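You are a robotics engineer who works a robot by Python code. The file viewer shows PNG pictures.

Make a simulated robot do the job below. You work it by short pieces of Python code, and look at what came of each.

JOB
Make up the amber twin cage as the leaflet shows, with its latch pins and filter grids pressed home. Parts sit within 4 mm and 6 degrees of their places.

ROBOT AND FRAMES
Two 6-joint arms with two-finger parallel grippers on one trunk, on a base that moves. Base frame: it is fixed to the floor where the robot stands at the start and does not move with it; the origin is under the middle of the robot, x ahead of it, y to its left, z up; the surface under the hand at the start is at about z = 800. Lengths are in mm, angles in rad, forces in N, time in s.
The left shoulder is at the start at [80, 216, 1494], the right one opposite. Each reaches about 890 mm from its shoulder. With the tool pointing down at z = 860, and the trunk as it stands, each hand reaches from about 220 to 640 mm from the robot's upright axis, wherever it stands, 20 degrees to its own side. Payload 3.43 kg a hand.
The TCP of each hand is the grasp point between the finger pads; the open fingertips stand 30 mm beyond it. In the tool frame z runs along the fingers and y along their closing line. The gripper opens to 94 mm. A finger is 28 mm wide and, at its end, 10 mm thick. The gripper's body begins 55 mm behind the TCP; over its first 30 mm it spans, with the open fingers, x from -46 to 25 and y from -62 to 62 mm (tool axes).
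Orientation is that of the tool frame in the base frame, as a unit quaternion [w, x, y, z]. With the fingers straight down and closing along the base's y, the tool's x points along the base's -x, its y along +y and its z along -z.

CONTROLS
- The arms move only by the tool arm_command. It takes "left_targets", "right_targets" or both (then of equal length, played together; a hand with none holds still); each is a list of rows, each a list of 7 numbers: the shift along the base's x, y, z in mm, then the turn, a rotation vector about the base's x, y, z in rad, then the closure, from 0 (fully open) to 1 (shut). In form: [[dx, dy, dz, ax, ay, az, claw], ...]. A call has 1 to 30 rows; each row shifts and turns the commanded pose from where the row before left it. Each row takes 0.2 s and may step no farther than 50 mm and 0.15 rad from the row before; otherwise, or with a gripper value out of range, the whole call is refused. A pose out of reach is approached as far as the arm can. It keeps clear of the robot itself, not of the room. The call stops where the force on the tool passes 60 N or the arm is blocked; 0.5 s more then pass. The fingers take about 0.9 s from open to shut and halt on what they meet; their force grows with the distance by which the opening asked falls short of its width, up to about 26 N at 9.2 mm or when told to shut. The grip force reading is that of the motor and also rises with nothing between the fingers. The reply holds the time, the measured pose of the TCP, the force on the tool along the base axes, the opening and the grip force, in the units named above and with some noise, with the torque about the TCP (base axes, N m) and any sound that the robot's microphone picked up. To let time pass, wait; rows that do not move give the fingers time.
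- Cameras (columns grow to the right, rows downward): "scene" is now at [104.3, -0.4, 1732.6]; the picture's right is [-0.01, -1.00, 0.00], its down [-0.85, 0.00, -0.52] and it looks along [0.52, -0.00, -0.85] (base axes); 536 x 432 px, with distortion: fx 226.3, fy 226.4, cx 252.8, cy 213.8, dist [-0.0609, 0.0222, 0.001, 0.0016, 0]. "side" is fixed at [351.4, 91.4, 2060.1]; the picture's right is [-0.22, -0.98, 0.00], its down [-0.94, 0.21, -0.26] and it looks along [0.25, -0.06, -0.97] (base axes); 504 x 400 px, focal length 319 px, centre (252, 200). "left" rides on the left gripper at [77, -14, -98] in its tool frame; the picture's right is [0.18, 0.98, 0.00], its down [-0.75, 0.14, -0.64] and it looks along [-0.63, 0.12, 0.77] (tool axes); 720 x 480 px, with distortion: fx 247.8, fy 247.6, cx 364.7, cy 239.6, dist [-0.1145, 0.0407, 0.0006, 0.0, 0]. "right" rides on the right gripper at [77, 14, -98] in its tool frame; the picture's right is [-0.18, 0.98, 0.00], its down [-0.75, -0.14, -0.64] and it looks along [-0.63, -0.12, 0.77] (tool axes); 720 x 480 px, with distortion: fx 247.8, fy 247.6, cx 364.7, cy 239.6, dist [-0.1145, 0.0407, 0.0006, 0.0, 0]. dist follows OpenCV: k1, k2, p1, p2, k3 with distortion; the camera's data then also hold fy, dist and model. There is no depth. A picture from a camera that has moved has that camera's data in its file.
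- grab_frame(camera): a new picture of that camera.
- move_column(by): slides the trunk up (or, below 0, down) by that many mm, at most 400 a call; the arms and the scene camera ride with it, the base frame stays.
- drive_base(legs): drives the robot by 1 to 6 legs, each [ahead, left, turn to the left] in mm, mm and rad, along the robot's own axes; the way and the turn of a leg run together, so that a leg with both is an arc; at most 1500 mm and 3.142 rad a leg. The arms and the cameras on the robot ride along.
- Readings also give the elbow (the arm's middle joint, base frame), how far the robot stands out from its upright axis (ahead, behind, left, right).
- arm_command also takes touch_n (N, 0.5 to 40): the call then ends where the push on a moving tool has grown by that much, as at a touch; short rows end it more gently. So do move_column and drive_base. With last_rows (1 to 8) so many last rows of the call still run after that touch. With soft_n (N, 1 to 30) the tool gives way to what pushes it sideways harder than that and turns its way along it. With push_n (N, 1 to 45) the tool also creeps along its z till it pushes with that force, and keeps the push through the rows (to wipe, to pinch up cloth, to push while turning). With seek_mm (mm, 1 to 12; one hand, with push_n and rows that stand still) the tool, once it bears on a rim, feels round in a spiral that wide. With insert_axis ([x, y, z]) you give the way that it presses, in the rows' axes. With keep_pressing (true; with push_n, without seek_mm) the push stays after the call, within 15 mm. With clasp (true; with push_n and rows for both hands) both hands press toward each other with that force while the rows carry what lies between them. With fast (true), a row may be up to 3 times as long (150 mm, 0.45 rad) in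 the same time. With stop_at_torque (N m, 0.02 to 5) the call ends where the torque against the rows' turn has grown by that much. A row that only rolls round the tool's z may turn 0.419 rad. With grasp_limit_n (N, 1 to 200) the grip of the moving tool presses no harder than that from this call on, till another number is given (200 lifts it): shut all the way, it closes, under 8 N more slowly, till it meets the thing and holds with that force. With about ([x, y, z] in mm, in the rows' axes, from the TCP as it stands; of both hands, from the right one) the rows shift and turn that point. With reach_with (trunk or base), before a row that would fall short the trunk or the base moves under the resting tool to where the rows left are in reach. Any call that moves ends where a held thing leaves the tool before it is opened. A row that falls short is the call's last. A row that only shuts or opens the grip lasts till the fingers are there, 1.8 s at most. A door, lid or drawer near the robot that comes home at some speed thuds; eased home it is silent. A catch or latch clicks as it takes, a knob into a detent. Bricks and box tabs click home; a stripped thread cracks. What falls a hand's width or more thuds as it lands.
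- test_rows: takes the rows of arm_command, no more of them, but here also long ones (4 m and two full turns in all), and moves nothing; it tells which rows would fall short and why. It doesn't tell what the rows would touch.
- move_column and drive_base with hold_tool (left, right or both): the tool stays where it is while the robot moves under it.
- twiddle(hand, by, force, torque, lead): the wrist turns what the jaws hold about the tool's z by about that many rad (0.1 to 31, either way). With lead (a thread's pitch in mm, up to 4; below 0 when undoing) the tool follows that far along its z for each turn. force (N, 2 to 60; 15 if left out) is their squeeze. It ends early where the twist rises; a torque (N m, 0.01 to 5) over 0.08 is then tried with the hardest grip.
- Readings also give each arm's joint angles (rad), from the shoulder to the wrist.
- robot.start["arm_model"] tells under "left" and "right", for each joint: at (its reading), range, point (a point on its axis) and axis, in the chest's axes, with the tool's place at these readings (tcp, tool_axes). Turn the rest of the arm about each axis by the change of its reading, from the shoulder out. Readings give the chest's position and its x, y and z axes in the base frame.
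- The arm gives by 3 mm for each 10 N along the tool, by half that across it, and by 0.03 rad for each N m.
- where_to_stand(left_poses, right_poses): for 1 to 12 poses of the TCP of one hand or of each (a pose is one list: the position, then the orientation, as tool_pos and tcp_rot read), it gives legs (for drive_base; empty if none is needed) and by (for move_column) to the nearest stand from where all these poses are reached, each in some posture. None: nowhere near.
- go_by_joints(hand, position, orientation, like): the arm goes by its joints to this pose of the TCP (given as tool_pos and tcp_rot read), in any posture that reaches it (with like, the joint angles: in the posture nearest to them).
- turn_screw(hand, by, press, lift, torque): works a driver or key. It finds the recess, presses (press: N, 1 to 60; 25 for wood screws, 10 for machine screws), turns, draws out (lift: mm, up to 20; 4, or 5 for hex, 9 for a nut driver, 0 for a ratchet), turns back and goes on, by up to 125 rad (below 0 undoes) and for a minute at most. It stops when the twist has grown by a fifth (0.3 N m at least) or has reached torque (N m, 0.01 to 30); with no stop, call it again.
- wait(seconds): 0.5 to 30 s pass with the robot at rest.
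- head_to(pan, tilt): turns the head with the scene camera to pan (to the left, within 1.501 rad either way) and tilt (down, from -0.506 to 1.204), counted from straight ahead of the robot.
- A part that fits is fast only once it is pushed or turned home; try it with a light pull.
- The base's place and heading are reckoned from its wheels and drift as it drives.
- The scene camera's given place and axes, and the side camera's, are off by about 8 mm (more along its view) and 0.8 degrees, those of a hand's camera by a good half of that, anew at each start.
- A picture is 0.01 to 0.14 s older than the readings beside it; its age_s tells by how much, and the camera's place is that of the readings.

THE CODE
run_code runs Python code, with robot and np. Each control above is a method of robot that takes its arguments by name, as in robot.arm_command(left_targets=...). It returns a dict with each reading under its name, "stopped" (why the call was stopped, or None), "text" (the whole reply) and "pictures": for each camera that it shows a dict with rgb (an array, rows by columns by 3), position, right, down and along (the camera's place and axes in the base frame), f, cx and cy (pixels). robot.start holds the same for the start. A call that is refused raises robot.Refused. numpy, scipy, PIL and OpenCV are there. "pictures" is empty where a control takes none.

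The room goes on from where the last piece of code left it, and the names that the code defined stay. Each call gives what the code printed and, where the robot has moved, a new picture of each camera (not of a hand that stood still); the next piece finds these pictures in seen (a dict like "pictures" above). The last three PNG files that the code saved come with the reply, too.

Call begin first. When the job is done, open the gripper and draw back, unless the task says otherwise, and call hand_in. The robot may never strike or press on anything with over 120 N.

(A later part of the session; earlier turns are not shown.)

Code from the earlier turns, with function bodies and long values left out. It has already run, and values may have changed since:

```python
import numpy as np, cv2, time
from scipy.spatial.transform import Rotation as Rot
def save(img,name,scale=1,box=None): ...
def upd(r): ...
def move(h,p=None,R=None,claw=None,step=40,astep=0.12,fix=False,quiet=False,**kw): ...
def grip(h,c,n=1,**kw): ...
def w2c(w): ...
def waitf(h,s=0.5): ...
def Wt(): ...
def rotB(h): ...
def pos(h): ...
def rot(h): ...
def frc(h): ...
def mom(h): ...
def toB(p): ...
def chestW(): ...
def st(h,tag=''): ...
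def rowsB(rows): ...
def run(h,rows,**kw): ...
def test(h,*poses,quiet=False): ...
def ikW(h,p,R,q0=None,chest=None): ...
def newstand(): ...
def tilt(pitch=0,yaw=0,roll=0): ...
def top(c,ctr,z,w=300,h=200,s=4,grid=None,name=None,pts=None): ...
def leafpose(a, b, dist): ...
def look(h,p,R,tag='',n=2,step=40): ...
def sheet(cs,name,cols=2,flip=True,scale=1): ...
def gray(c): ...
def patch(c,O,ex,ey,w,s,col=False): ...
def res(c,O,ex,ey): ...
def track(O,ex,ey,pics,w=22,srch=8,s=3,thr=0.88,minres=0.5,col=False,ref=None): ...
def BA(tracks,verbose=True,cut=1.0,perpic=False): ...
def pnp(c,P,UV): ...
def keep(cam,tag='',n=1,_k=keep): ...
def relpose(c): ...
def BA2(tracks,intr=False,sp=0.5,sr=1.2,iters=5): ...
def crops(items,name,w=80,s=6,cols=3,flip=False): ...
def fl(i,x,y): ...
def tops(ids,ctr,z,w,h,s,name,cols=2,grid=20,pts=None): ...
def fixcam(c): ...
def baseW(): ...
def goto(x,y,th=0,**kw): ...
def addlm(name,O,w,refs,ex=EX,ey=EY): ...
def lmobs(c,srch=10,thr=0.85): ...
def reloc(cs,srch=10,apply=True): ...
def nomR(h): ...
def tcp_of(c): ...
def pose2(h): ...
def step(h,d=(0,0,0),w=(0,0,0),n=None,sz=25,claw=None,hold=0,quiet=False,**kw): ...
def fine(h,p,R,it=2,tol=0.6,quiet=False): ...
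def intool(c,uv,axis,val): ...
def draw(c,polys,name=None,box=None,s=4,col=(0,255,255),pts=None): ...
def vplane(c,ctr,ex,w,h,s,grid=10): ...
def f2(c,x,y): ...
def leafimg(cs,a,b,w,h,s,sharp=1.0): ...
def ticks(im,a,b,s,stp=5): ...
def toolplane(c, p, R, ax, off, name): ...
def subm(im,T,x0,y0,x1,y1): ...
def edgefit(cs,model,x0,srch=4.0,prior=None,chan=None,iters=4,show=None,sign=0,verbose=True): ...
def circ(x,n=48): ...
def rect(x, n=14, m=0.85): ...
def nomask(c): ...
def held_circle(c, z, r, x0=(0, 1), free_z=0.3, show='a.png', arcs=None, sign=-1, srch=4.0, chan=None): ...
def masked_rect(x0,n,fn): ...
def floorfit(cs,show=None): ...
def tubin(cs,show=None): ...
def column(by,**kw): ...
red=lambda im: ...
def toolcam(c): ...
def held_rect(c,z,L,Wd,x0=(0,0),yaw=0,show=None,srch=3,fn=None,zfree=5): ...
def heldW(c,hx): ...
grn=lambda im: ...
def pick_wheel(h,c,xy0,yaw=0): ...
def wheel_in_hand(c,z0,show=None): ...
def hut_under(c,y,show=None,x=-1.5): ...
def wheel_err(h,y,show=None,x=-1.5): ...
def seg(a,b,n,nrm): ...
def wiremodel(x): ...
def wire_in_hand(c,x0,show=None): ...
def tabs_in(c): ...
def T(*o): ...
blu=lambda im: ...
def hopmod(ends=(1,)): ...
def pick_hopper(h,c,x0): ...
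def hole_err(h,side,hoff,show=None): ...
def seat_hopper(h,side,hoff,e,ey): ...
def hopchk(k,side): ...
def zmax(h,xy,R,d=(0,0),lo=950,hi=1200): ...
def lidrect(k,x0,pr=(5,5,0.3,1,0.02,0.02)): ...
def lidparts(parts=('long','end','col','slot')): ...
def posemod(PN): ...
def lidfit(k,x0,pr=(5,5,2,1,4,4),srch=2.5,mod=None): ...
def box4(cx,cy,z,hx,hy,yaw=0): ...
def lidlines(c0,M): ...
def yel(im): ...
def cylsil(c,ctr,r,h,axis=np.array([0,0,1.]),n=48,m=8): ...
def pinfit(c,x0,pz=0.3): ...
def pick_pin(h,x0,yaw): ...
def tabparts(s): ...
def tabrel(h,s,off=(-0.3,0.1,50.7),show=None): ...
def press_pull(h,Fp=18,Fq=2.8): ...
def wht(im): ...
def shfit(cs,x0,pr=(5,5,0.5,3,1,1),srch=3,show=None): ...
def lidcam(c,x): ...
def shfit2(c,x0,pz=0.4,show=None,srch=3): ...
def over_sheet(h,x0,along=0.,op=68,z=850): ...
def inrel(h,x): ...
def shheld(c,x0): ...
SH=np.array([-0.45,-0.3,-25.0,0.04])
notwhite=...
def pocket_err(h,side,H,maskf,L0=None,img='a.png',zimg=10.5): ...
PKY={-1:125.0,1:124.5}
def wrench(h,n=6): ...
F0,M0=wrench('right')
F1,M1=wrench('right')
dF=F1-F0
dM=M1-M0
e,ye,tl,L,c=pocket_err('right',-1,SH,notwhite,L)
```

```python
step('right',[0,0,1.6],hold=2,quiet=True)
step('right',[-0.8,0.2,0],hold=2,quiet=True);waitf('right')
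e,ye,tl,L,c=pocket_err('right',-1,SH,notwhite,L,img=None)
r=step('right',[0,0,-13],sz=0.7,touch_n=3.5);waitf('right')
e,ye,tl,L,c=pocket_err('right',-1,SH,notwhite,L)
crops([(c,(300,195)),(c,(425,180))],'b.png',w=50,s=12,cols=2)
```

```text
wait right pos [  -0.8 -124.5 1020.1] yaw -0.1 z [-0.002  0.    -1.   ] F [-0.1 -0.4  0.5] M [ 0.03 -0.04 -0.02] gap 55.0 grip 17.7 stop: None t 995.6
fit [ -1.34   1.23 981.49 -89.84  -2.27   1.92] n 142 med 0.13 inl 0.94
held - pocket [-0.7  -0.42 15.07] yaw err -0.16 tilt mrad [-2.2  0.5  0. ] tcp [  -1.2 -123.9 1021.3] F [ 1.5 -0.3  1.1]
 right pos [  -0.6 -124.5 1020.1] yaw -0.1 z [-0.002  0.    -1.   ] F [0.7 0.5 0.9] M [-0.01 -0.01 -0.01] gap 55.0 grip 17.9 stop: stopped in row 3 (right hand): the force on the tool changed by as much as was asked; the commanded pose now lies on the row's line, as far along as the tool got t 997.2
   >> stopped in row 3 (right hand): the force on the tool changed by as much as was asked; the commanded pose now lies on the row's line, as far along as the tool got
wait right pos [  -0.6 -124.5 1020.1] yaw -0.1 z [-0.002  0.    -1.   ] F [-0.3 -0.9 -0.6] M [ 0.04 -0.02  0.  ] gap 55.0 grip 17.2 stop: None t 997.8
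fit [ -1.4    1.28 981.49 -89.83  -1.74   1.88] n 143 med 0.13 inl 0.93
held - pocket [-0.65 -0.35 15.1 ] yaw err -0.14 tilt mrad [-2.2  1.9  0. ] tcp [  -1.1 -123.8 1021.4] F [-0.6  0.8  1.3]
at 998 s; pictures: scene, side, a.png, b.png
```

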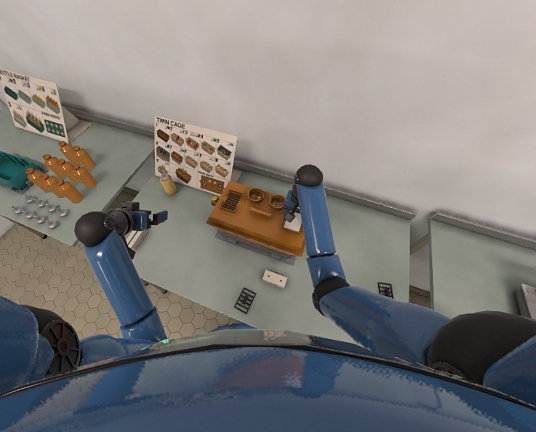

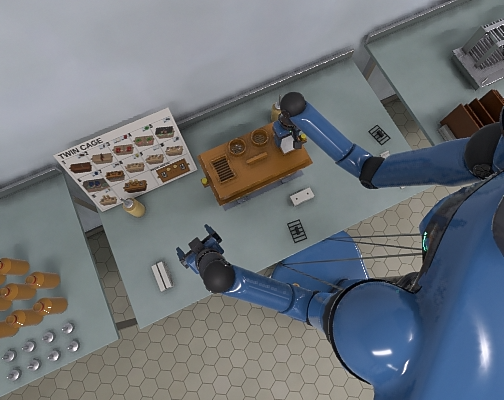

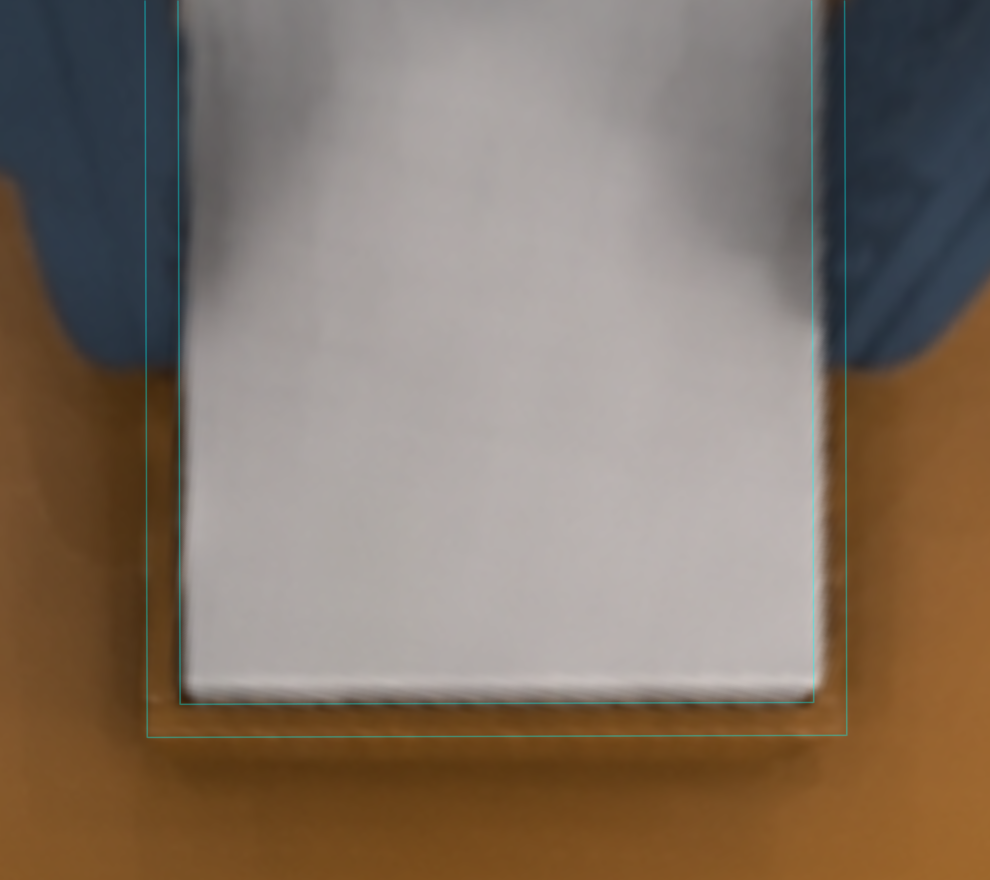

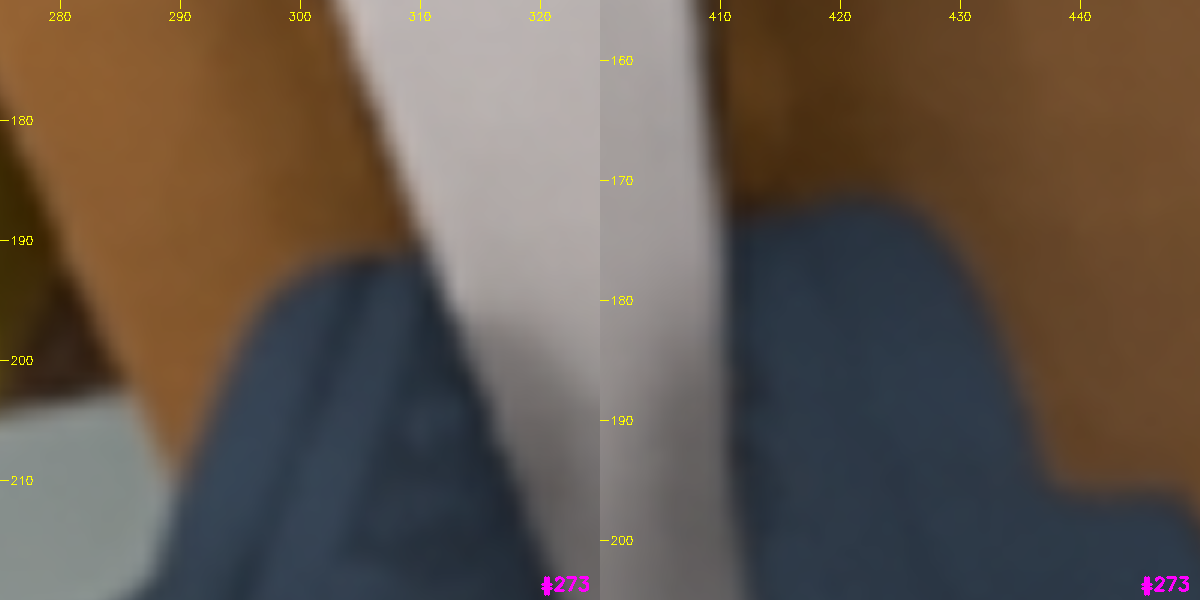

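```python
step('right',[0.55,0.25,0],hold=2,quiet=True);waitf('right')
e,ye,tl,L,c=pocket_err('right',-1,SH,notwhite,L,img=None)
r=grip('right',w2c(63),n=2);waitf('right')
step('right',[0,0,12],sz=4,hold=1)
c=keep('right','sheetin',4);m=notwhite(c)
L=lidfit(m,L,pr=(5,5,2,1,4,4),srch=4);lc=lidcam(c,L)
x=edgefit([nomask(lc)],lambda x:rect(x,n=20,m=0.85),[125,0,5.5,90,85.8,56.0],prior=[3,3,5,2,0.05,0.05],srch=3,chan=lambda im:im[...,2].astype(np.float32),sign=-1)
top(lc,(125,0),6,110,80,9,grid=5,name='a.png');None
```

```text
wait right pos [  -0.6 -124.5 1020.1] yaw -0.1 z [-0.002  0.    -1.   ] F [-1.2 -0.7  1.1] M [ 0.03 -0.02 -0.01] gap 55.0 grip 17.7 stop: None t 999.4
fit [ -1.35   1.3  981.41 -89.85  -2.04   1.45] n 144 med 0.12 inl 0.95
held - pocket [-0.63 -0.37 15.04] yaw err -0.11 tilt mrad [-1.8  1.6  0. ] tcp [  -1.1 -123.8 1021.3] F [-0.6 -0.3  1.3]
grip right pos [  -0.4 -124.2 1020.1] yaw 0.3 z [-0.004  0.    -1.   ] F [0.8 0.9 0.4] M [-0.04 -0.01 -0.02] gap 63.3 grip 0.2 stop: None t 1000.9
wait right pos [  -0.4 -124.2 1020.1] yaw 0.3 z [-0.004  0.    -1.   ] F [-0.7  1.3  1.7] M [0.   0.01 0.04] gap 63.0 grip 0.1 stop: None t 1001.4
 right pos [  -0.8 -124.3 1034.4] yaw 0.3 z [-0.004  0.    -1.   ] F [ 0.1 -0.5  0.5] M [-0.    0.04 -0.04] gap 63.1 grip 0.1 stop: None t 1002.3
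fit [ -0.61  -0.91 981.57 -89.87  -3.79  -0.33] n 161 med 0.17 inl 0.93
fit [125.98   4.23  -0.51  90.07  85.8   58.02] n 80 med 0.11 inl 1.0
at 1002 s; pictures: scene, right, side, a.png
```

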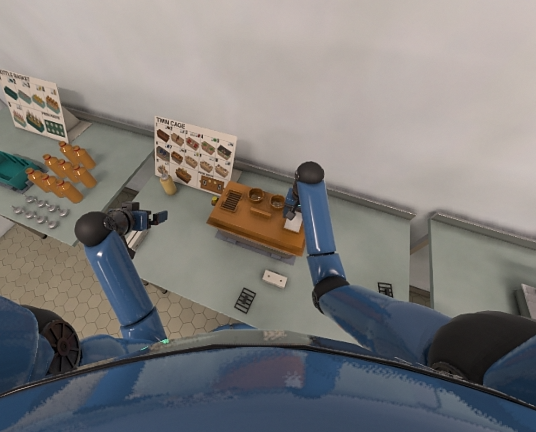

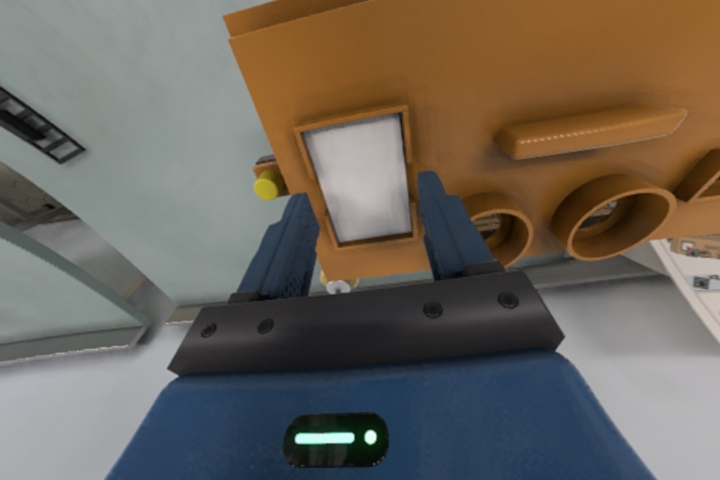

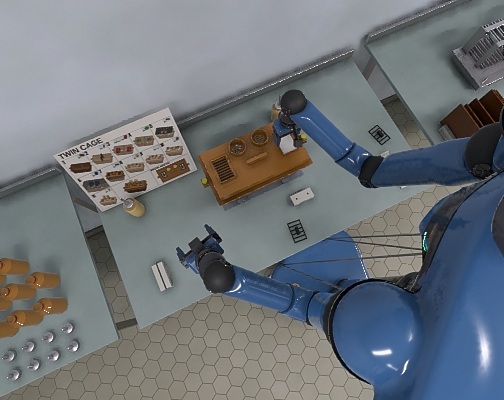

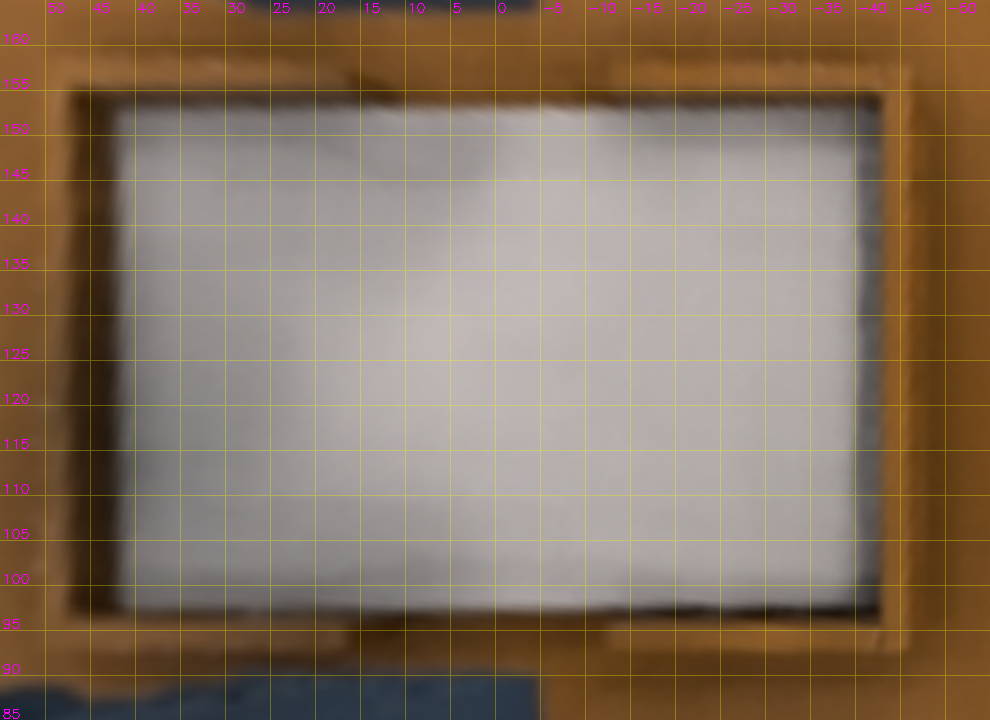

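```python
print(test('right',((-30,-300,1025),tilt(0,0)),((-200,-560,940),tilt(0,-12)),((-245,-595,831),tilt(0,-12))))
move('right',(-30,-300,1028),tilt(0,0),quiet=True);move('right',(-200,-560,940),tilt(0,-12),quiet=True)
c,x=over_sheet('right',[-260.2,-592.2,805,-11.75],along=15,op=61.5)
p,Rc=tcp_of(c);top(c,p[:2],803,130,130,6,grid=10,name='a.png',pts=[p+Rc@np.array([a,b,37]) for a in(-14,14) for b in(30.7,40.7,-30.7,-40.7)]);None
```

```text
right 6 rows: every row is in reach
True
   !! off target by [ 0.131 -0.889 -4.   ]
fit [-261.48 -593.31  806.01  -11.85   85.82   55.99] n 80 med 0.08 inl 1.0
 right pos [-247.2 -595.8  852.1] yaw -11.7 z [ 0.002  0.002 -1.   ] F [-0.9  0.5  0.1] M [-0.01  0.    0.  ] gap 61.2 grip 0.0 stop: None t 1010.1
fit [-259.14 -592.65  806.14  -11.76   85.82   55.98] n 70 med 0.07 inl 1.0
 sheet in tool [13.21  1.36 46.18] yaw err -0.2
 right pos [-245.4 -595.2  840.4] yaw -12.1 z [-0.006 -0.001 -1.   ] F [-0. -1.  1.] M [-0.01 -0.01  0.01] gap 61.2 grip 0.0 stop: None t 1011.2
fit [-260.47 -590.81  806.29  -11.78   85.83   55.96] n 73 med 0.07 inl 1.0
 sheet in tool [14.23  0.23 33.59] yaw err 0.33
at 1011 s; pictures: scene, right, side, a.png
```

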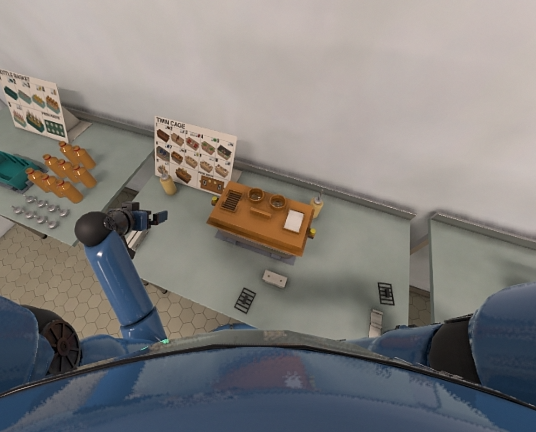

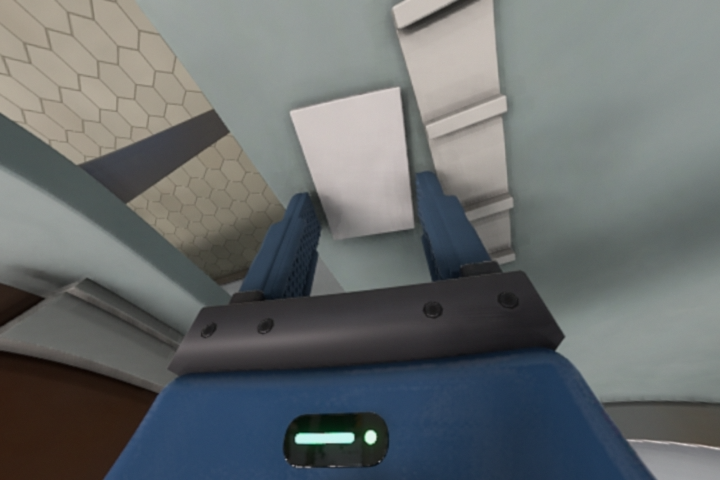

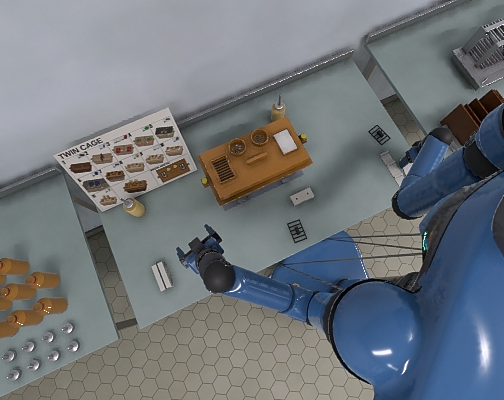

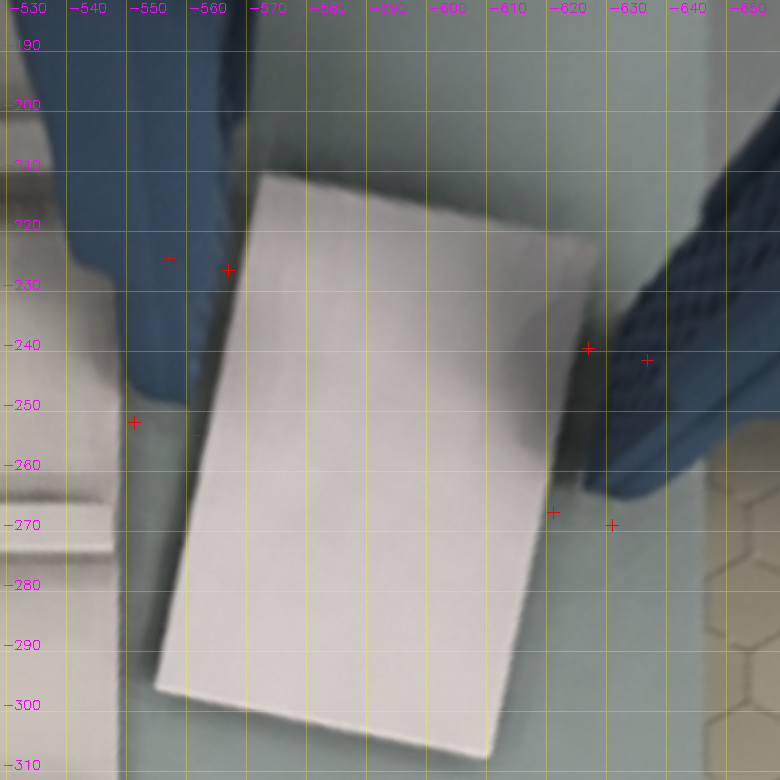

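```python
step('right',Rc@np.array([-0.5,-0.3,0])+[0,0,-4],w=Rot.from_matrix(tilt(0,x[3])@Rc.T).as_rotvec(),sz=2,touch_n=2.5,hold=1)
r=step('right',[0,0,-9],sz=0.8,touch_n=2.5);waitf('right')
c,x,t,Rc=inrel('right',x)
if t[2]<25.3:
    step('right',[0,0,2.0],hold=2,quiet=True);c,x,t,Rc=inrel('right',x)
```

```text
right pos [-245.8 -595.4  835.7] yaw -11.6 z [ 0.002 -0.    -1.   ] F [ 0.1  0.9 -0.3] M [ 0.01 -0.    0.01] gap 61.2 grip 0.0 stop: None t 1012.5
 right pos [-244.9 -596.1  830. ] yaw -11.6 z [ 0.002 -0.    -1.   ] F [-0.2  0.3  1.1] M [-0.    0.03  0.02] gap 61.2 grip 0.0 stop: stopped in row 10 (right hand): the force on the tool changed by as much as was asked; the commanded pose now lies on the row's line, as far along as the tool got t 1015.0
   >> stopped in row 10 (right hand): the force on the tool changed by as much as was asked; the commanded pose now lies on the row's line, as far along as the tool got
wait right pos [-246.5 -595.2  831.4] yaw -11.6 z [ 0.002 -0.002 -1.   ] F [0. 0. 1.] M [-0.02  0.    0.05] gap 61.2 grip 0.2 stop: None t 1015.5
fit [-259.75 -592.91  806.66  -11.75   85.82   55.97] n 72 med 0.07 inl 1.0
 sheet in tool [14.66 -0.46 23.77] yaw err -0.22 tcp [-245.4 -595.4  830.5] axis [ 0.003 -0.001 -1.   ]
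fit [-259.82 -591.54  807.17  -11.82   85.81   55.98] n 72 med 0.06 inl 1.0
 sheet in tool [14.56 -0.78 25.63] yaw err -0.21 tcp [-245.4 -593.7  832.8] axis [ 0.     0.001 -1.   ]
at 1016 s; pictures: scene, right, side
```

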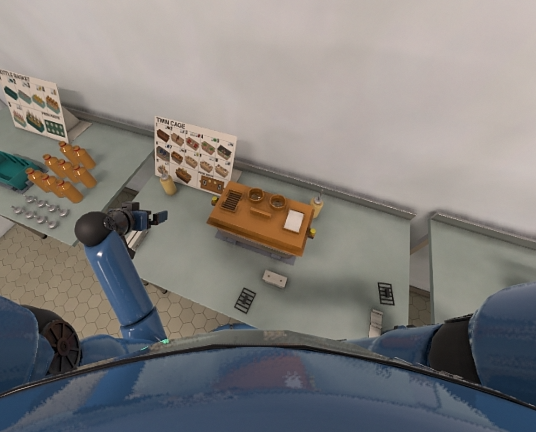

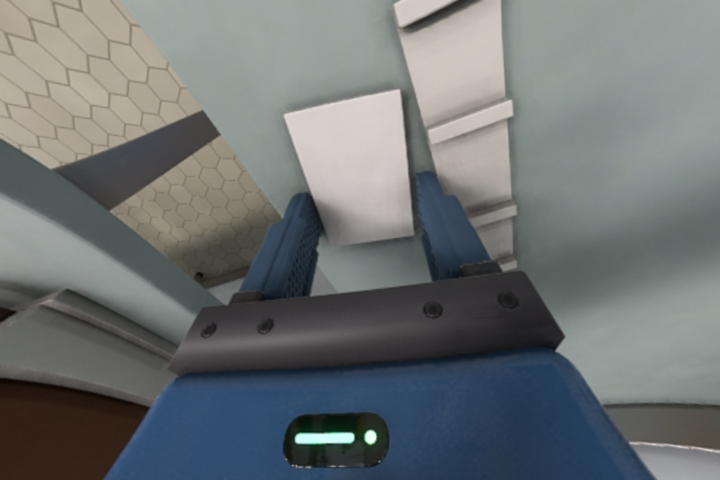

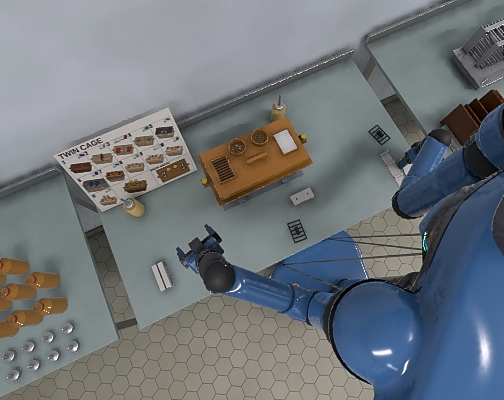

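```python
grip('right',1.0,grasp_limit_n=20);waitf('right')
c0_,x,t,Rc=inrel('right',x)
step('right',[0,0,35],sz=4);upd(robot.wait(seconds=0.5))
c=keep('right','sheetheld',3)
save(np.hstack([top(toolcam(k),(-14,0),-t[2],80,110,7,grid=5) for k in (c0_,c)]),'a.png')
SH=np.array([-t[0],t[1],-t[2],0.0])
print(test('right',((-200,-420,980),tilt(0,0)),((-150,-150,1022),tilt(0,0)),((-120,60,1035),tilt(0,0)),((13.5,124,1035),tilt(0,0)),((13.5,124,1018),tilt(0,0))))
```

```text
grip right pos [-245.3 -595.3  833.7] yaw -11.6 z [ 0.002 -0.    -1.   ] F [ 0.7 -0.2  0.9] M [-0.01  0.    0.01] gap 55.0 grip 17.8 stop: None t 1017.2
wait right pos [-245.3 -595.3  833.7] yaw -11.6 z [ 0.002 -0.    -1.   ] F [0.1 0.2 1.2] M [ 0.   -0.03  0.  ] gap 55.0 grip 18.0 stop: None t 1017.7
fit [-259.7  -590.97  805.56  -11.86   85.82   55.96] n 72 med 0.07 inl 1.0
 sheet in tool [14.7  -0.19 26.26] yaw err -0.25 tcp [-245.3 -593.8  831.9] axis [ 0.002  0.002 -1.   ]
 right pos [-245.5 -594.5  868.7] yaw -11.6 z [ 0.002 -0.    -1.   ] F [0.1 0.1 1. ] M [0.   0.   0.02] gap 55.0 grip 17.1 stop: None t 1020.0
right 8 rows: right hand would fall short: row 1, 2, 3, 4, 5, 6, 7, 8 (row 1: the arm would meet the robot's body; short by 56.0 mm and 0.052 rad; another posture of the arm reaches the last pose; with reach_with the robot looks for a place from which the rows are in reach)
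False
at 1020 s; pictures: scene, right, side, a.png
```

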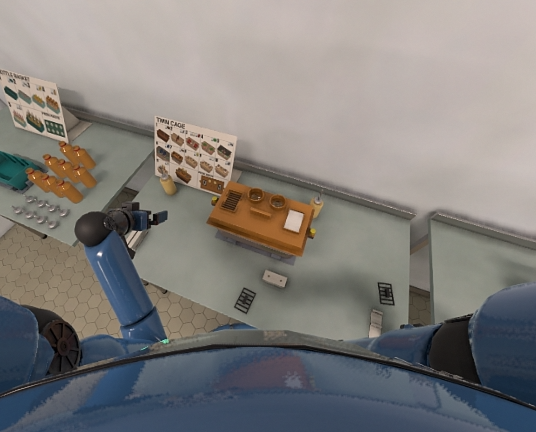

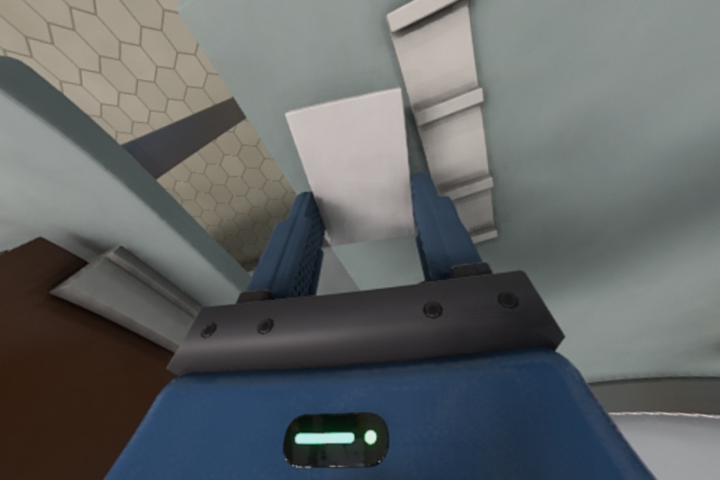

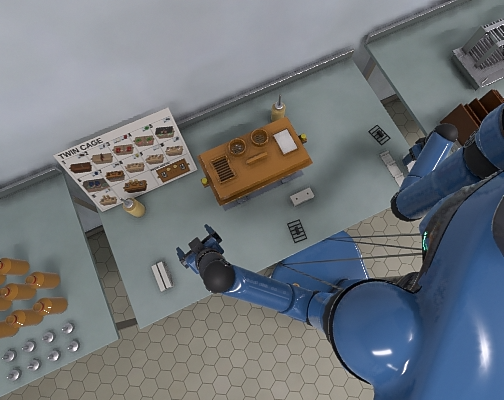

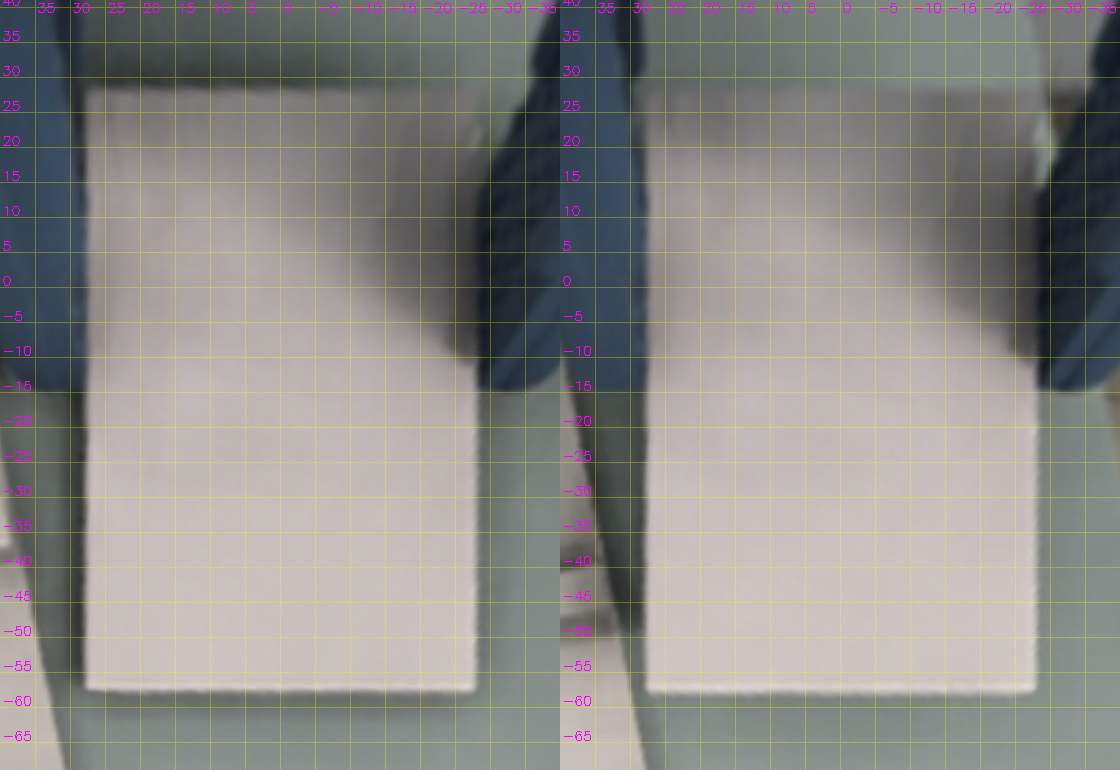

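```python
SH[3]=-0.15
path=[((-140,-580,920),tilt(0,-5)),((-60,-420,1000),tilt(0,0)),((-60,-260,1022),tilt(0,0)),((-90,-100,1026),tilt(0,0)),((-80,60,1036),tilt(0,0)),((13.5,124,1036),tilt(0,0))]
def gopath(h,path,**kw):
    if not test(h,*path): return False
    for p,R in path:
        move(h,p,R,quiet=True,**kw)
        if np.linalg.norm(pos(h)-p)>7: print('path broke at',p,pos(h));return False
    st(h);return True
print(test('right',*path))
```

```text
right 10 rows: every row is in reach
True
at 1020 s; pictures: scene, side
```

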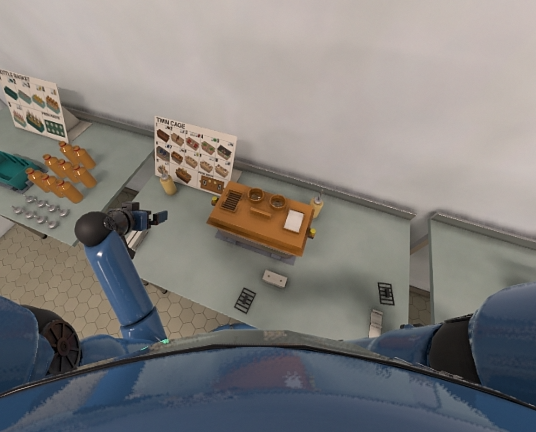

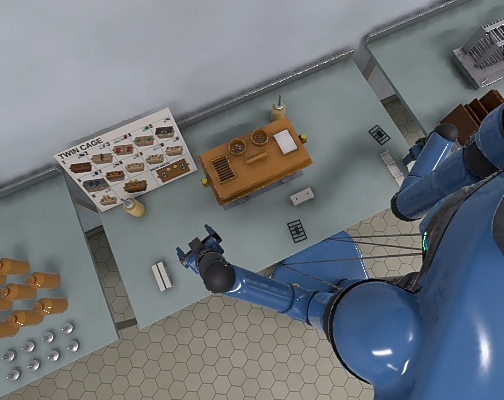

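```python
column(15,touch_n=20)
path=[((-140,-580,935),tilt(0,-5)),((-70,-420,1010),tilt(0,0)),((-90,-270,1033),tilt(0,0)),((-100,-100,1038),tilt(0,0)),((-85,60,1042),tilt(0,0)),((13.5,124,1040),tilt(0,0))]
if gopath('right',path,step=28):
    e,ye,tl,L,c=pocket_err('right',1,SH,notwhite)
```

```text
column 15 None chest z 1503.9 L [-232.  299. 1146.] R [-245. -596.  882.]
right 10 rows: every row is in reach
 right pos [  13.4  122.8 1036.4] yaw 0.2 z [-0.004  0.002 -1.   ] F [ 0.6 -0.   0.1] M [-0.01 -0.01  0.03] gap 55.0 grip 17.9 stop: None t 1032.2
fit [ -1.5   -0.22 980.65 -90.23  -0.44  -5.88] n 123 med 0.16 inl 0.85
held - pocket [-0.91 -0.69 29.9 ] yaw err 0.2 tilt mrad [ 7.6  4.8 -0. ] tcp [  12.9  123.8 1036. ] F [-0.1 -0.6  0.1]
at 1033 s; pictures: scene, right, left, side, a.png
```

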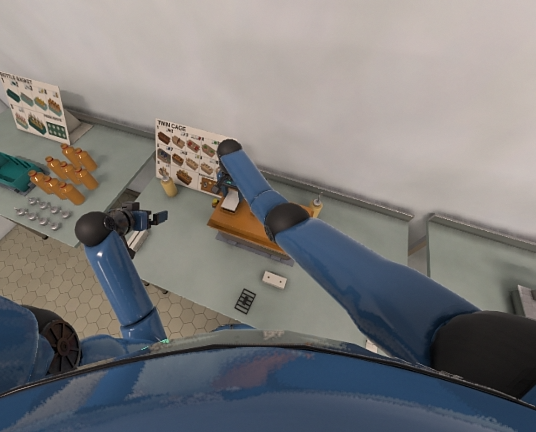

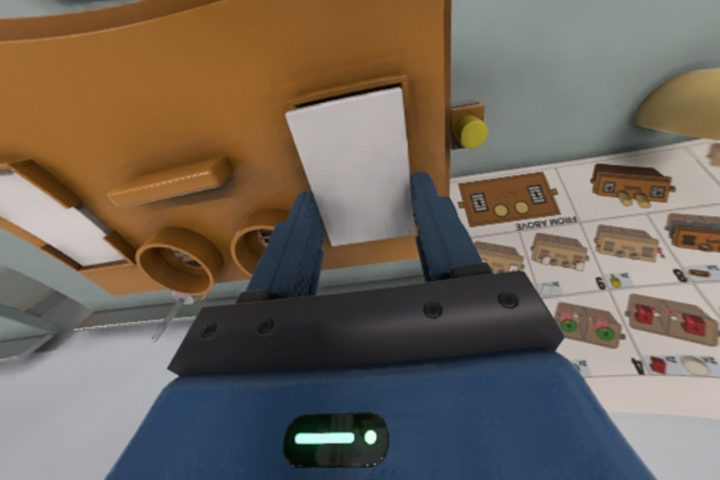

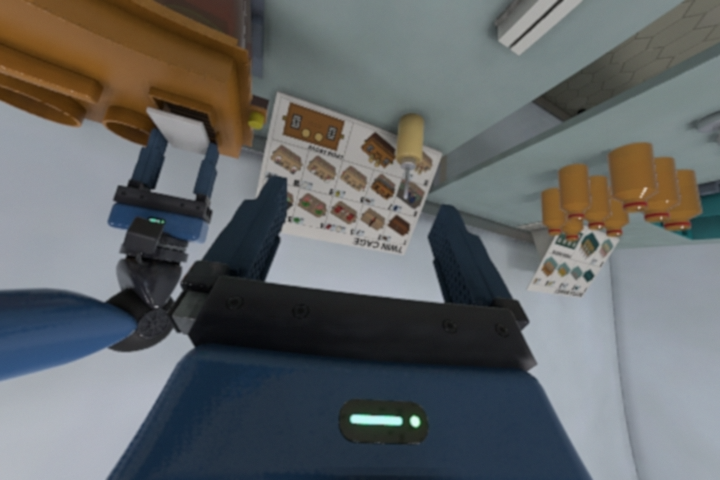

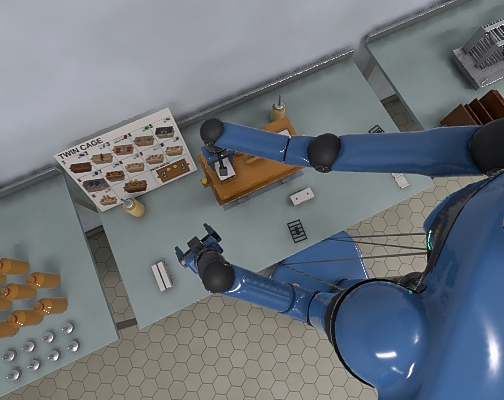

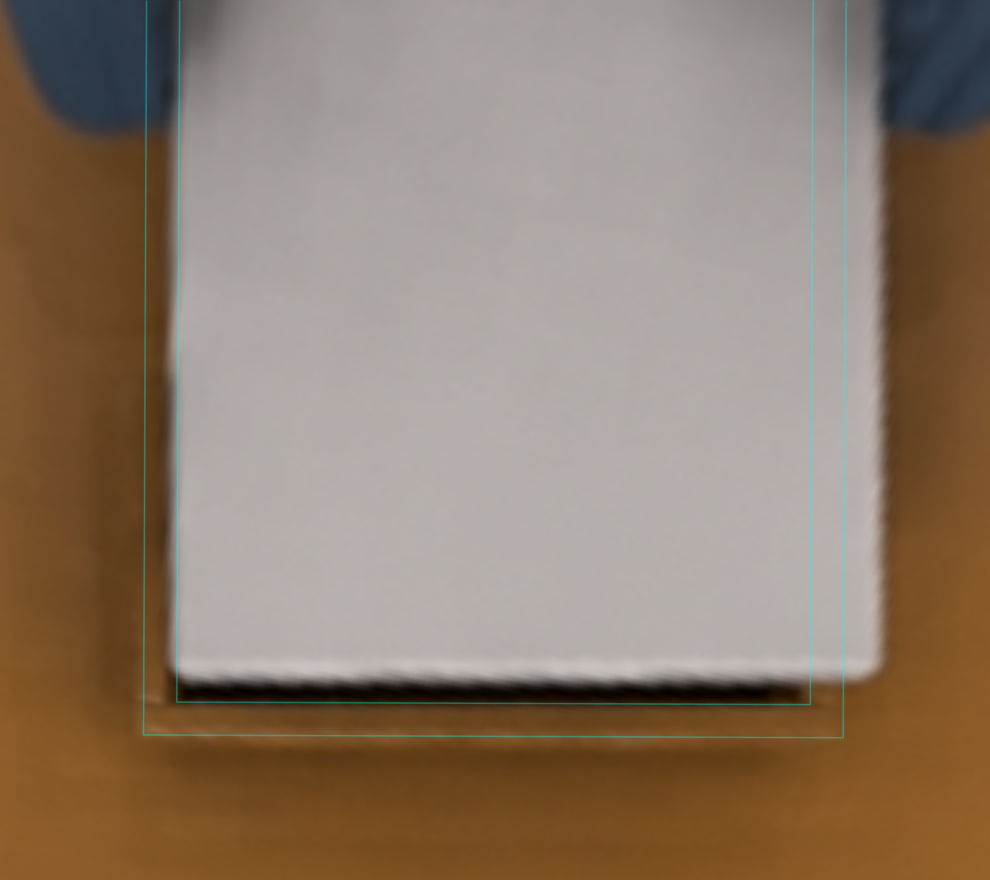

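```python
PKY[1]=125.1
step('right',[-e[0],-(e[1]-0.6),-(e[2]-19)],w=[-tl[0]*0.6,-tl[1]*0.6,-np.radians(ye)],sz=3,touch_n=2.5,hold=2)
e,ye,tl,L,c=pocket_err('right',1,SH,notwhite,L)
```

```text
right pos [  15.1  126.1 1026.7] yaw 0.2 z [-0.003 -0.008 -1.   ] F [-0.4  0.3  0.3] M [ 0.    0.01 -0.02] gap 55.0 grip 18.4 stop: None t 1034.0
fit [ -0.18   0.58 979.73 -90.24   2.68  -6.06] n 89 med 0.23 inl 0.92
held - pocket [ 0.2  -0.57 19.96] yaw err 0.3 tilt mrad [-0.4  6.4 -0. ] tcp [  15.3  125.5 1025.1] F [0.  0.1 0.5]
at 1035 s; pictures: scene, right, side, a.png
```

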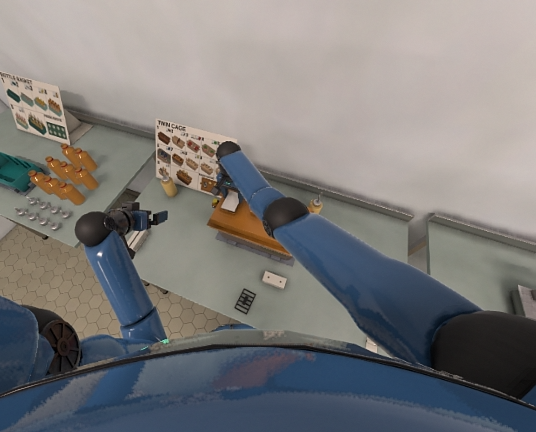

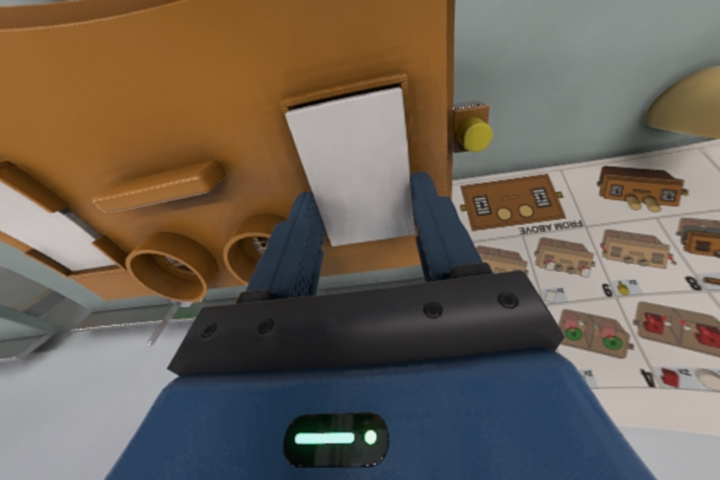

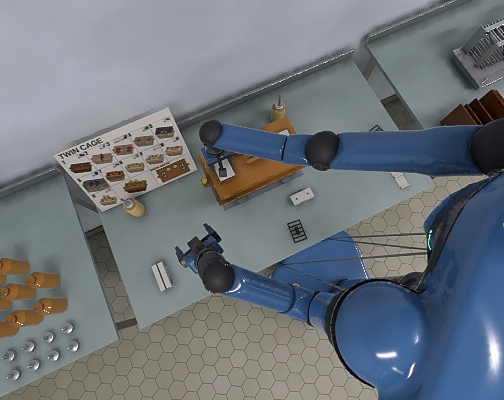

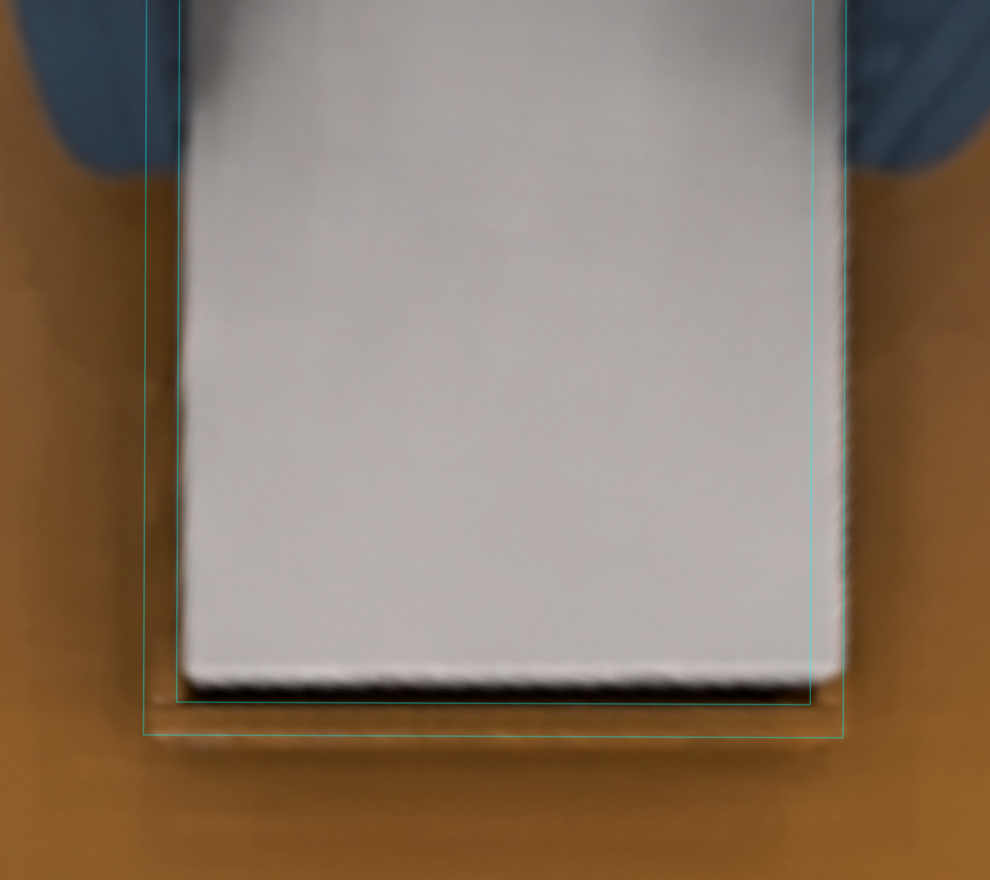

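```python
r=step('right',[-0.1,0.1,-9],w=[0,0,-0.002],sz=0.7,touch_n=2.5);waitf('right')
e,ye,tl,L,c=pocket_err('right',1,SH,notwhite,L)
```

```text
right pos [  14.5  125.8 1021.3] yaw -0.2 z [-0.003 -0.006 -1.   ] F [ 0.4 -0.7  1.1] M [0.01 0.01 0.06] gap 55.0 grip 17.6 stop: stopped in row 11 (right hand): the force on the tool changed by as much as was asked; the commanded pose now lies on the row's line, as far along as the tool got t 1037.3
   >> stopped in row 11 (right hand): the force on the tool changed by as much as was asked; the commanded pose now lies on the row's line, as far along as the tool got
wait right pos [  14.5  125.8 1021.3] yaw -0.2 z [-0.003 -0.006 -1.   ] F [-0.2 -0.8  0.4] M [ 0.01 -0.    0.06] gap 55.0 grip 18.0 stop: None t 1037.8
fit [ -0.54  -0.29 979.9  -90.09  19.71  -6.36] n 66 med 0.14 inl 0.95
held - pocket [ 0.07 -0.57 14.48] yaw err -0.22 tilt mrad [ 0.3 22.4 -0.1] tcp [  14.5  124.5 1019.8] F [ 0.6 -1.   0.7]
at 1038 s; pictures: scene, right, side, a.png
```

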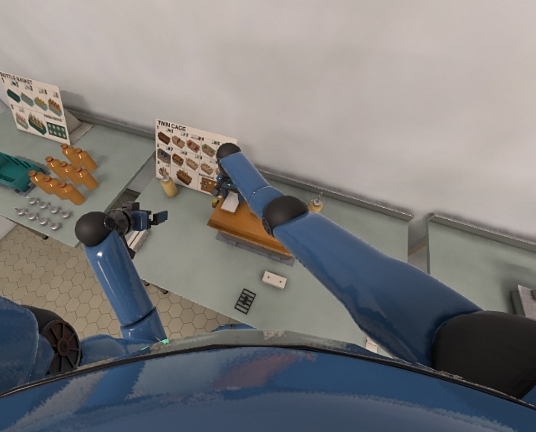

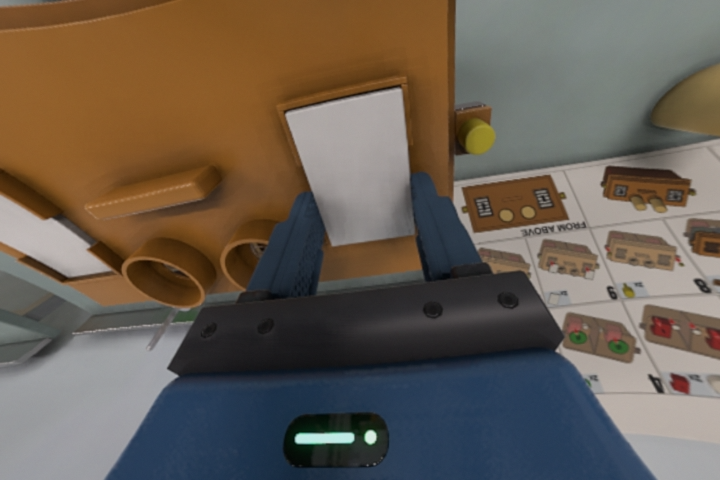

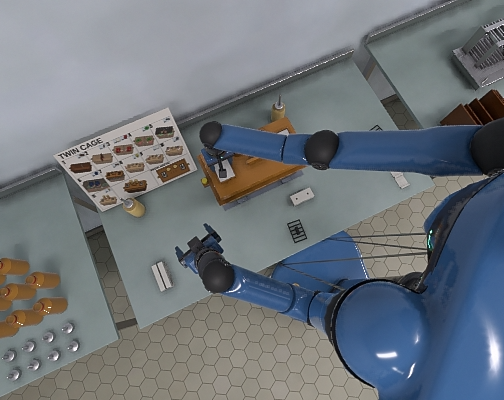

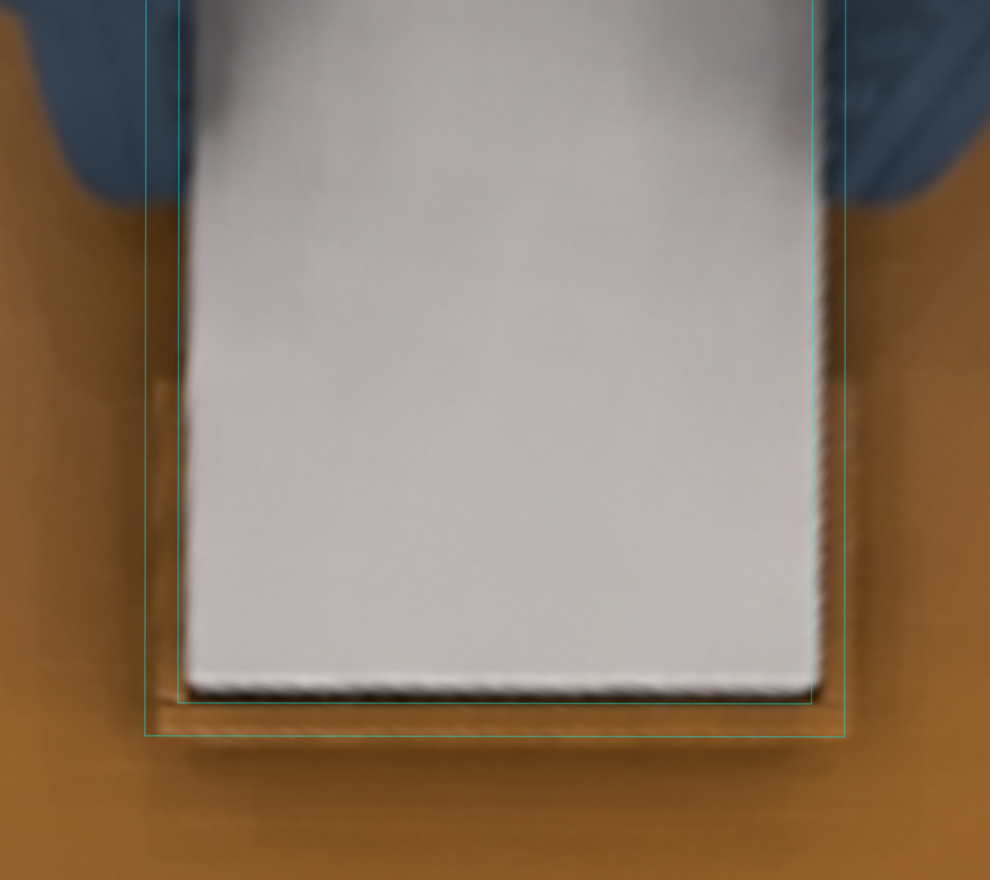

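```python
r=grip('right',w2c(63),n=2);waitf('right')
step('right',[-5,0,16],sz=4,hold=1)
c=keep('right','sheetin',4);m=notwhite(c)
L=lidfit(m,[-1,0,980.7,-90,0,0],pr=(5,5,1,1,2,2),srch=4);lc=lidcam(c,L)
top(lc,(-125,0),6,110,80,9,grid=5,name='a.png');None
```

```text
grip right pos [  14.7  126.  1020.9] yaw -0.1 z [-0.001 -0.008 -1.   ] F [ 0.4  0.2 -0.2] M [-0.02 -0.03 -0.02] gap 63.2 grip 0.1 stop: None t 1039.3
wait right pos [  14.8  126.1 1020.9] yaw -0.1 z [-0.001 -0.006 -1.   ] F [ 0.1 -0.   0.1] M [0.01 0.02 0.01] gap 63.2 grip 0.3 stop: None t 1039.9
 right pos [   9.2  124.9 1035.4] yaw -0.1 z [-0.001 -0.006 -1.   ] F [-0.3  0.4  0. ] M [-0.   -0.01 -0.02] gap 63.2 grip 0.1 stop: None t 1041.1
fit [ -1.    -0.76 980.44 -90.07   0.38  -7.08] n 109 med 0.17 inl 0.85
at 1041 s; pictures: scene, right, side, a.png
```

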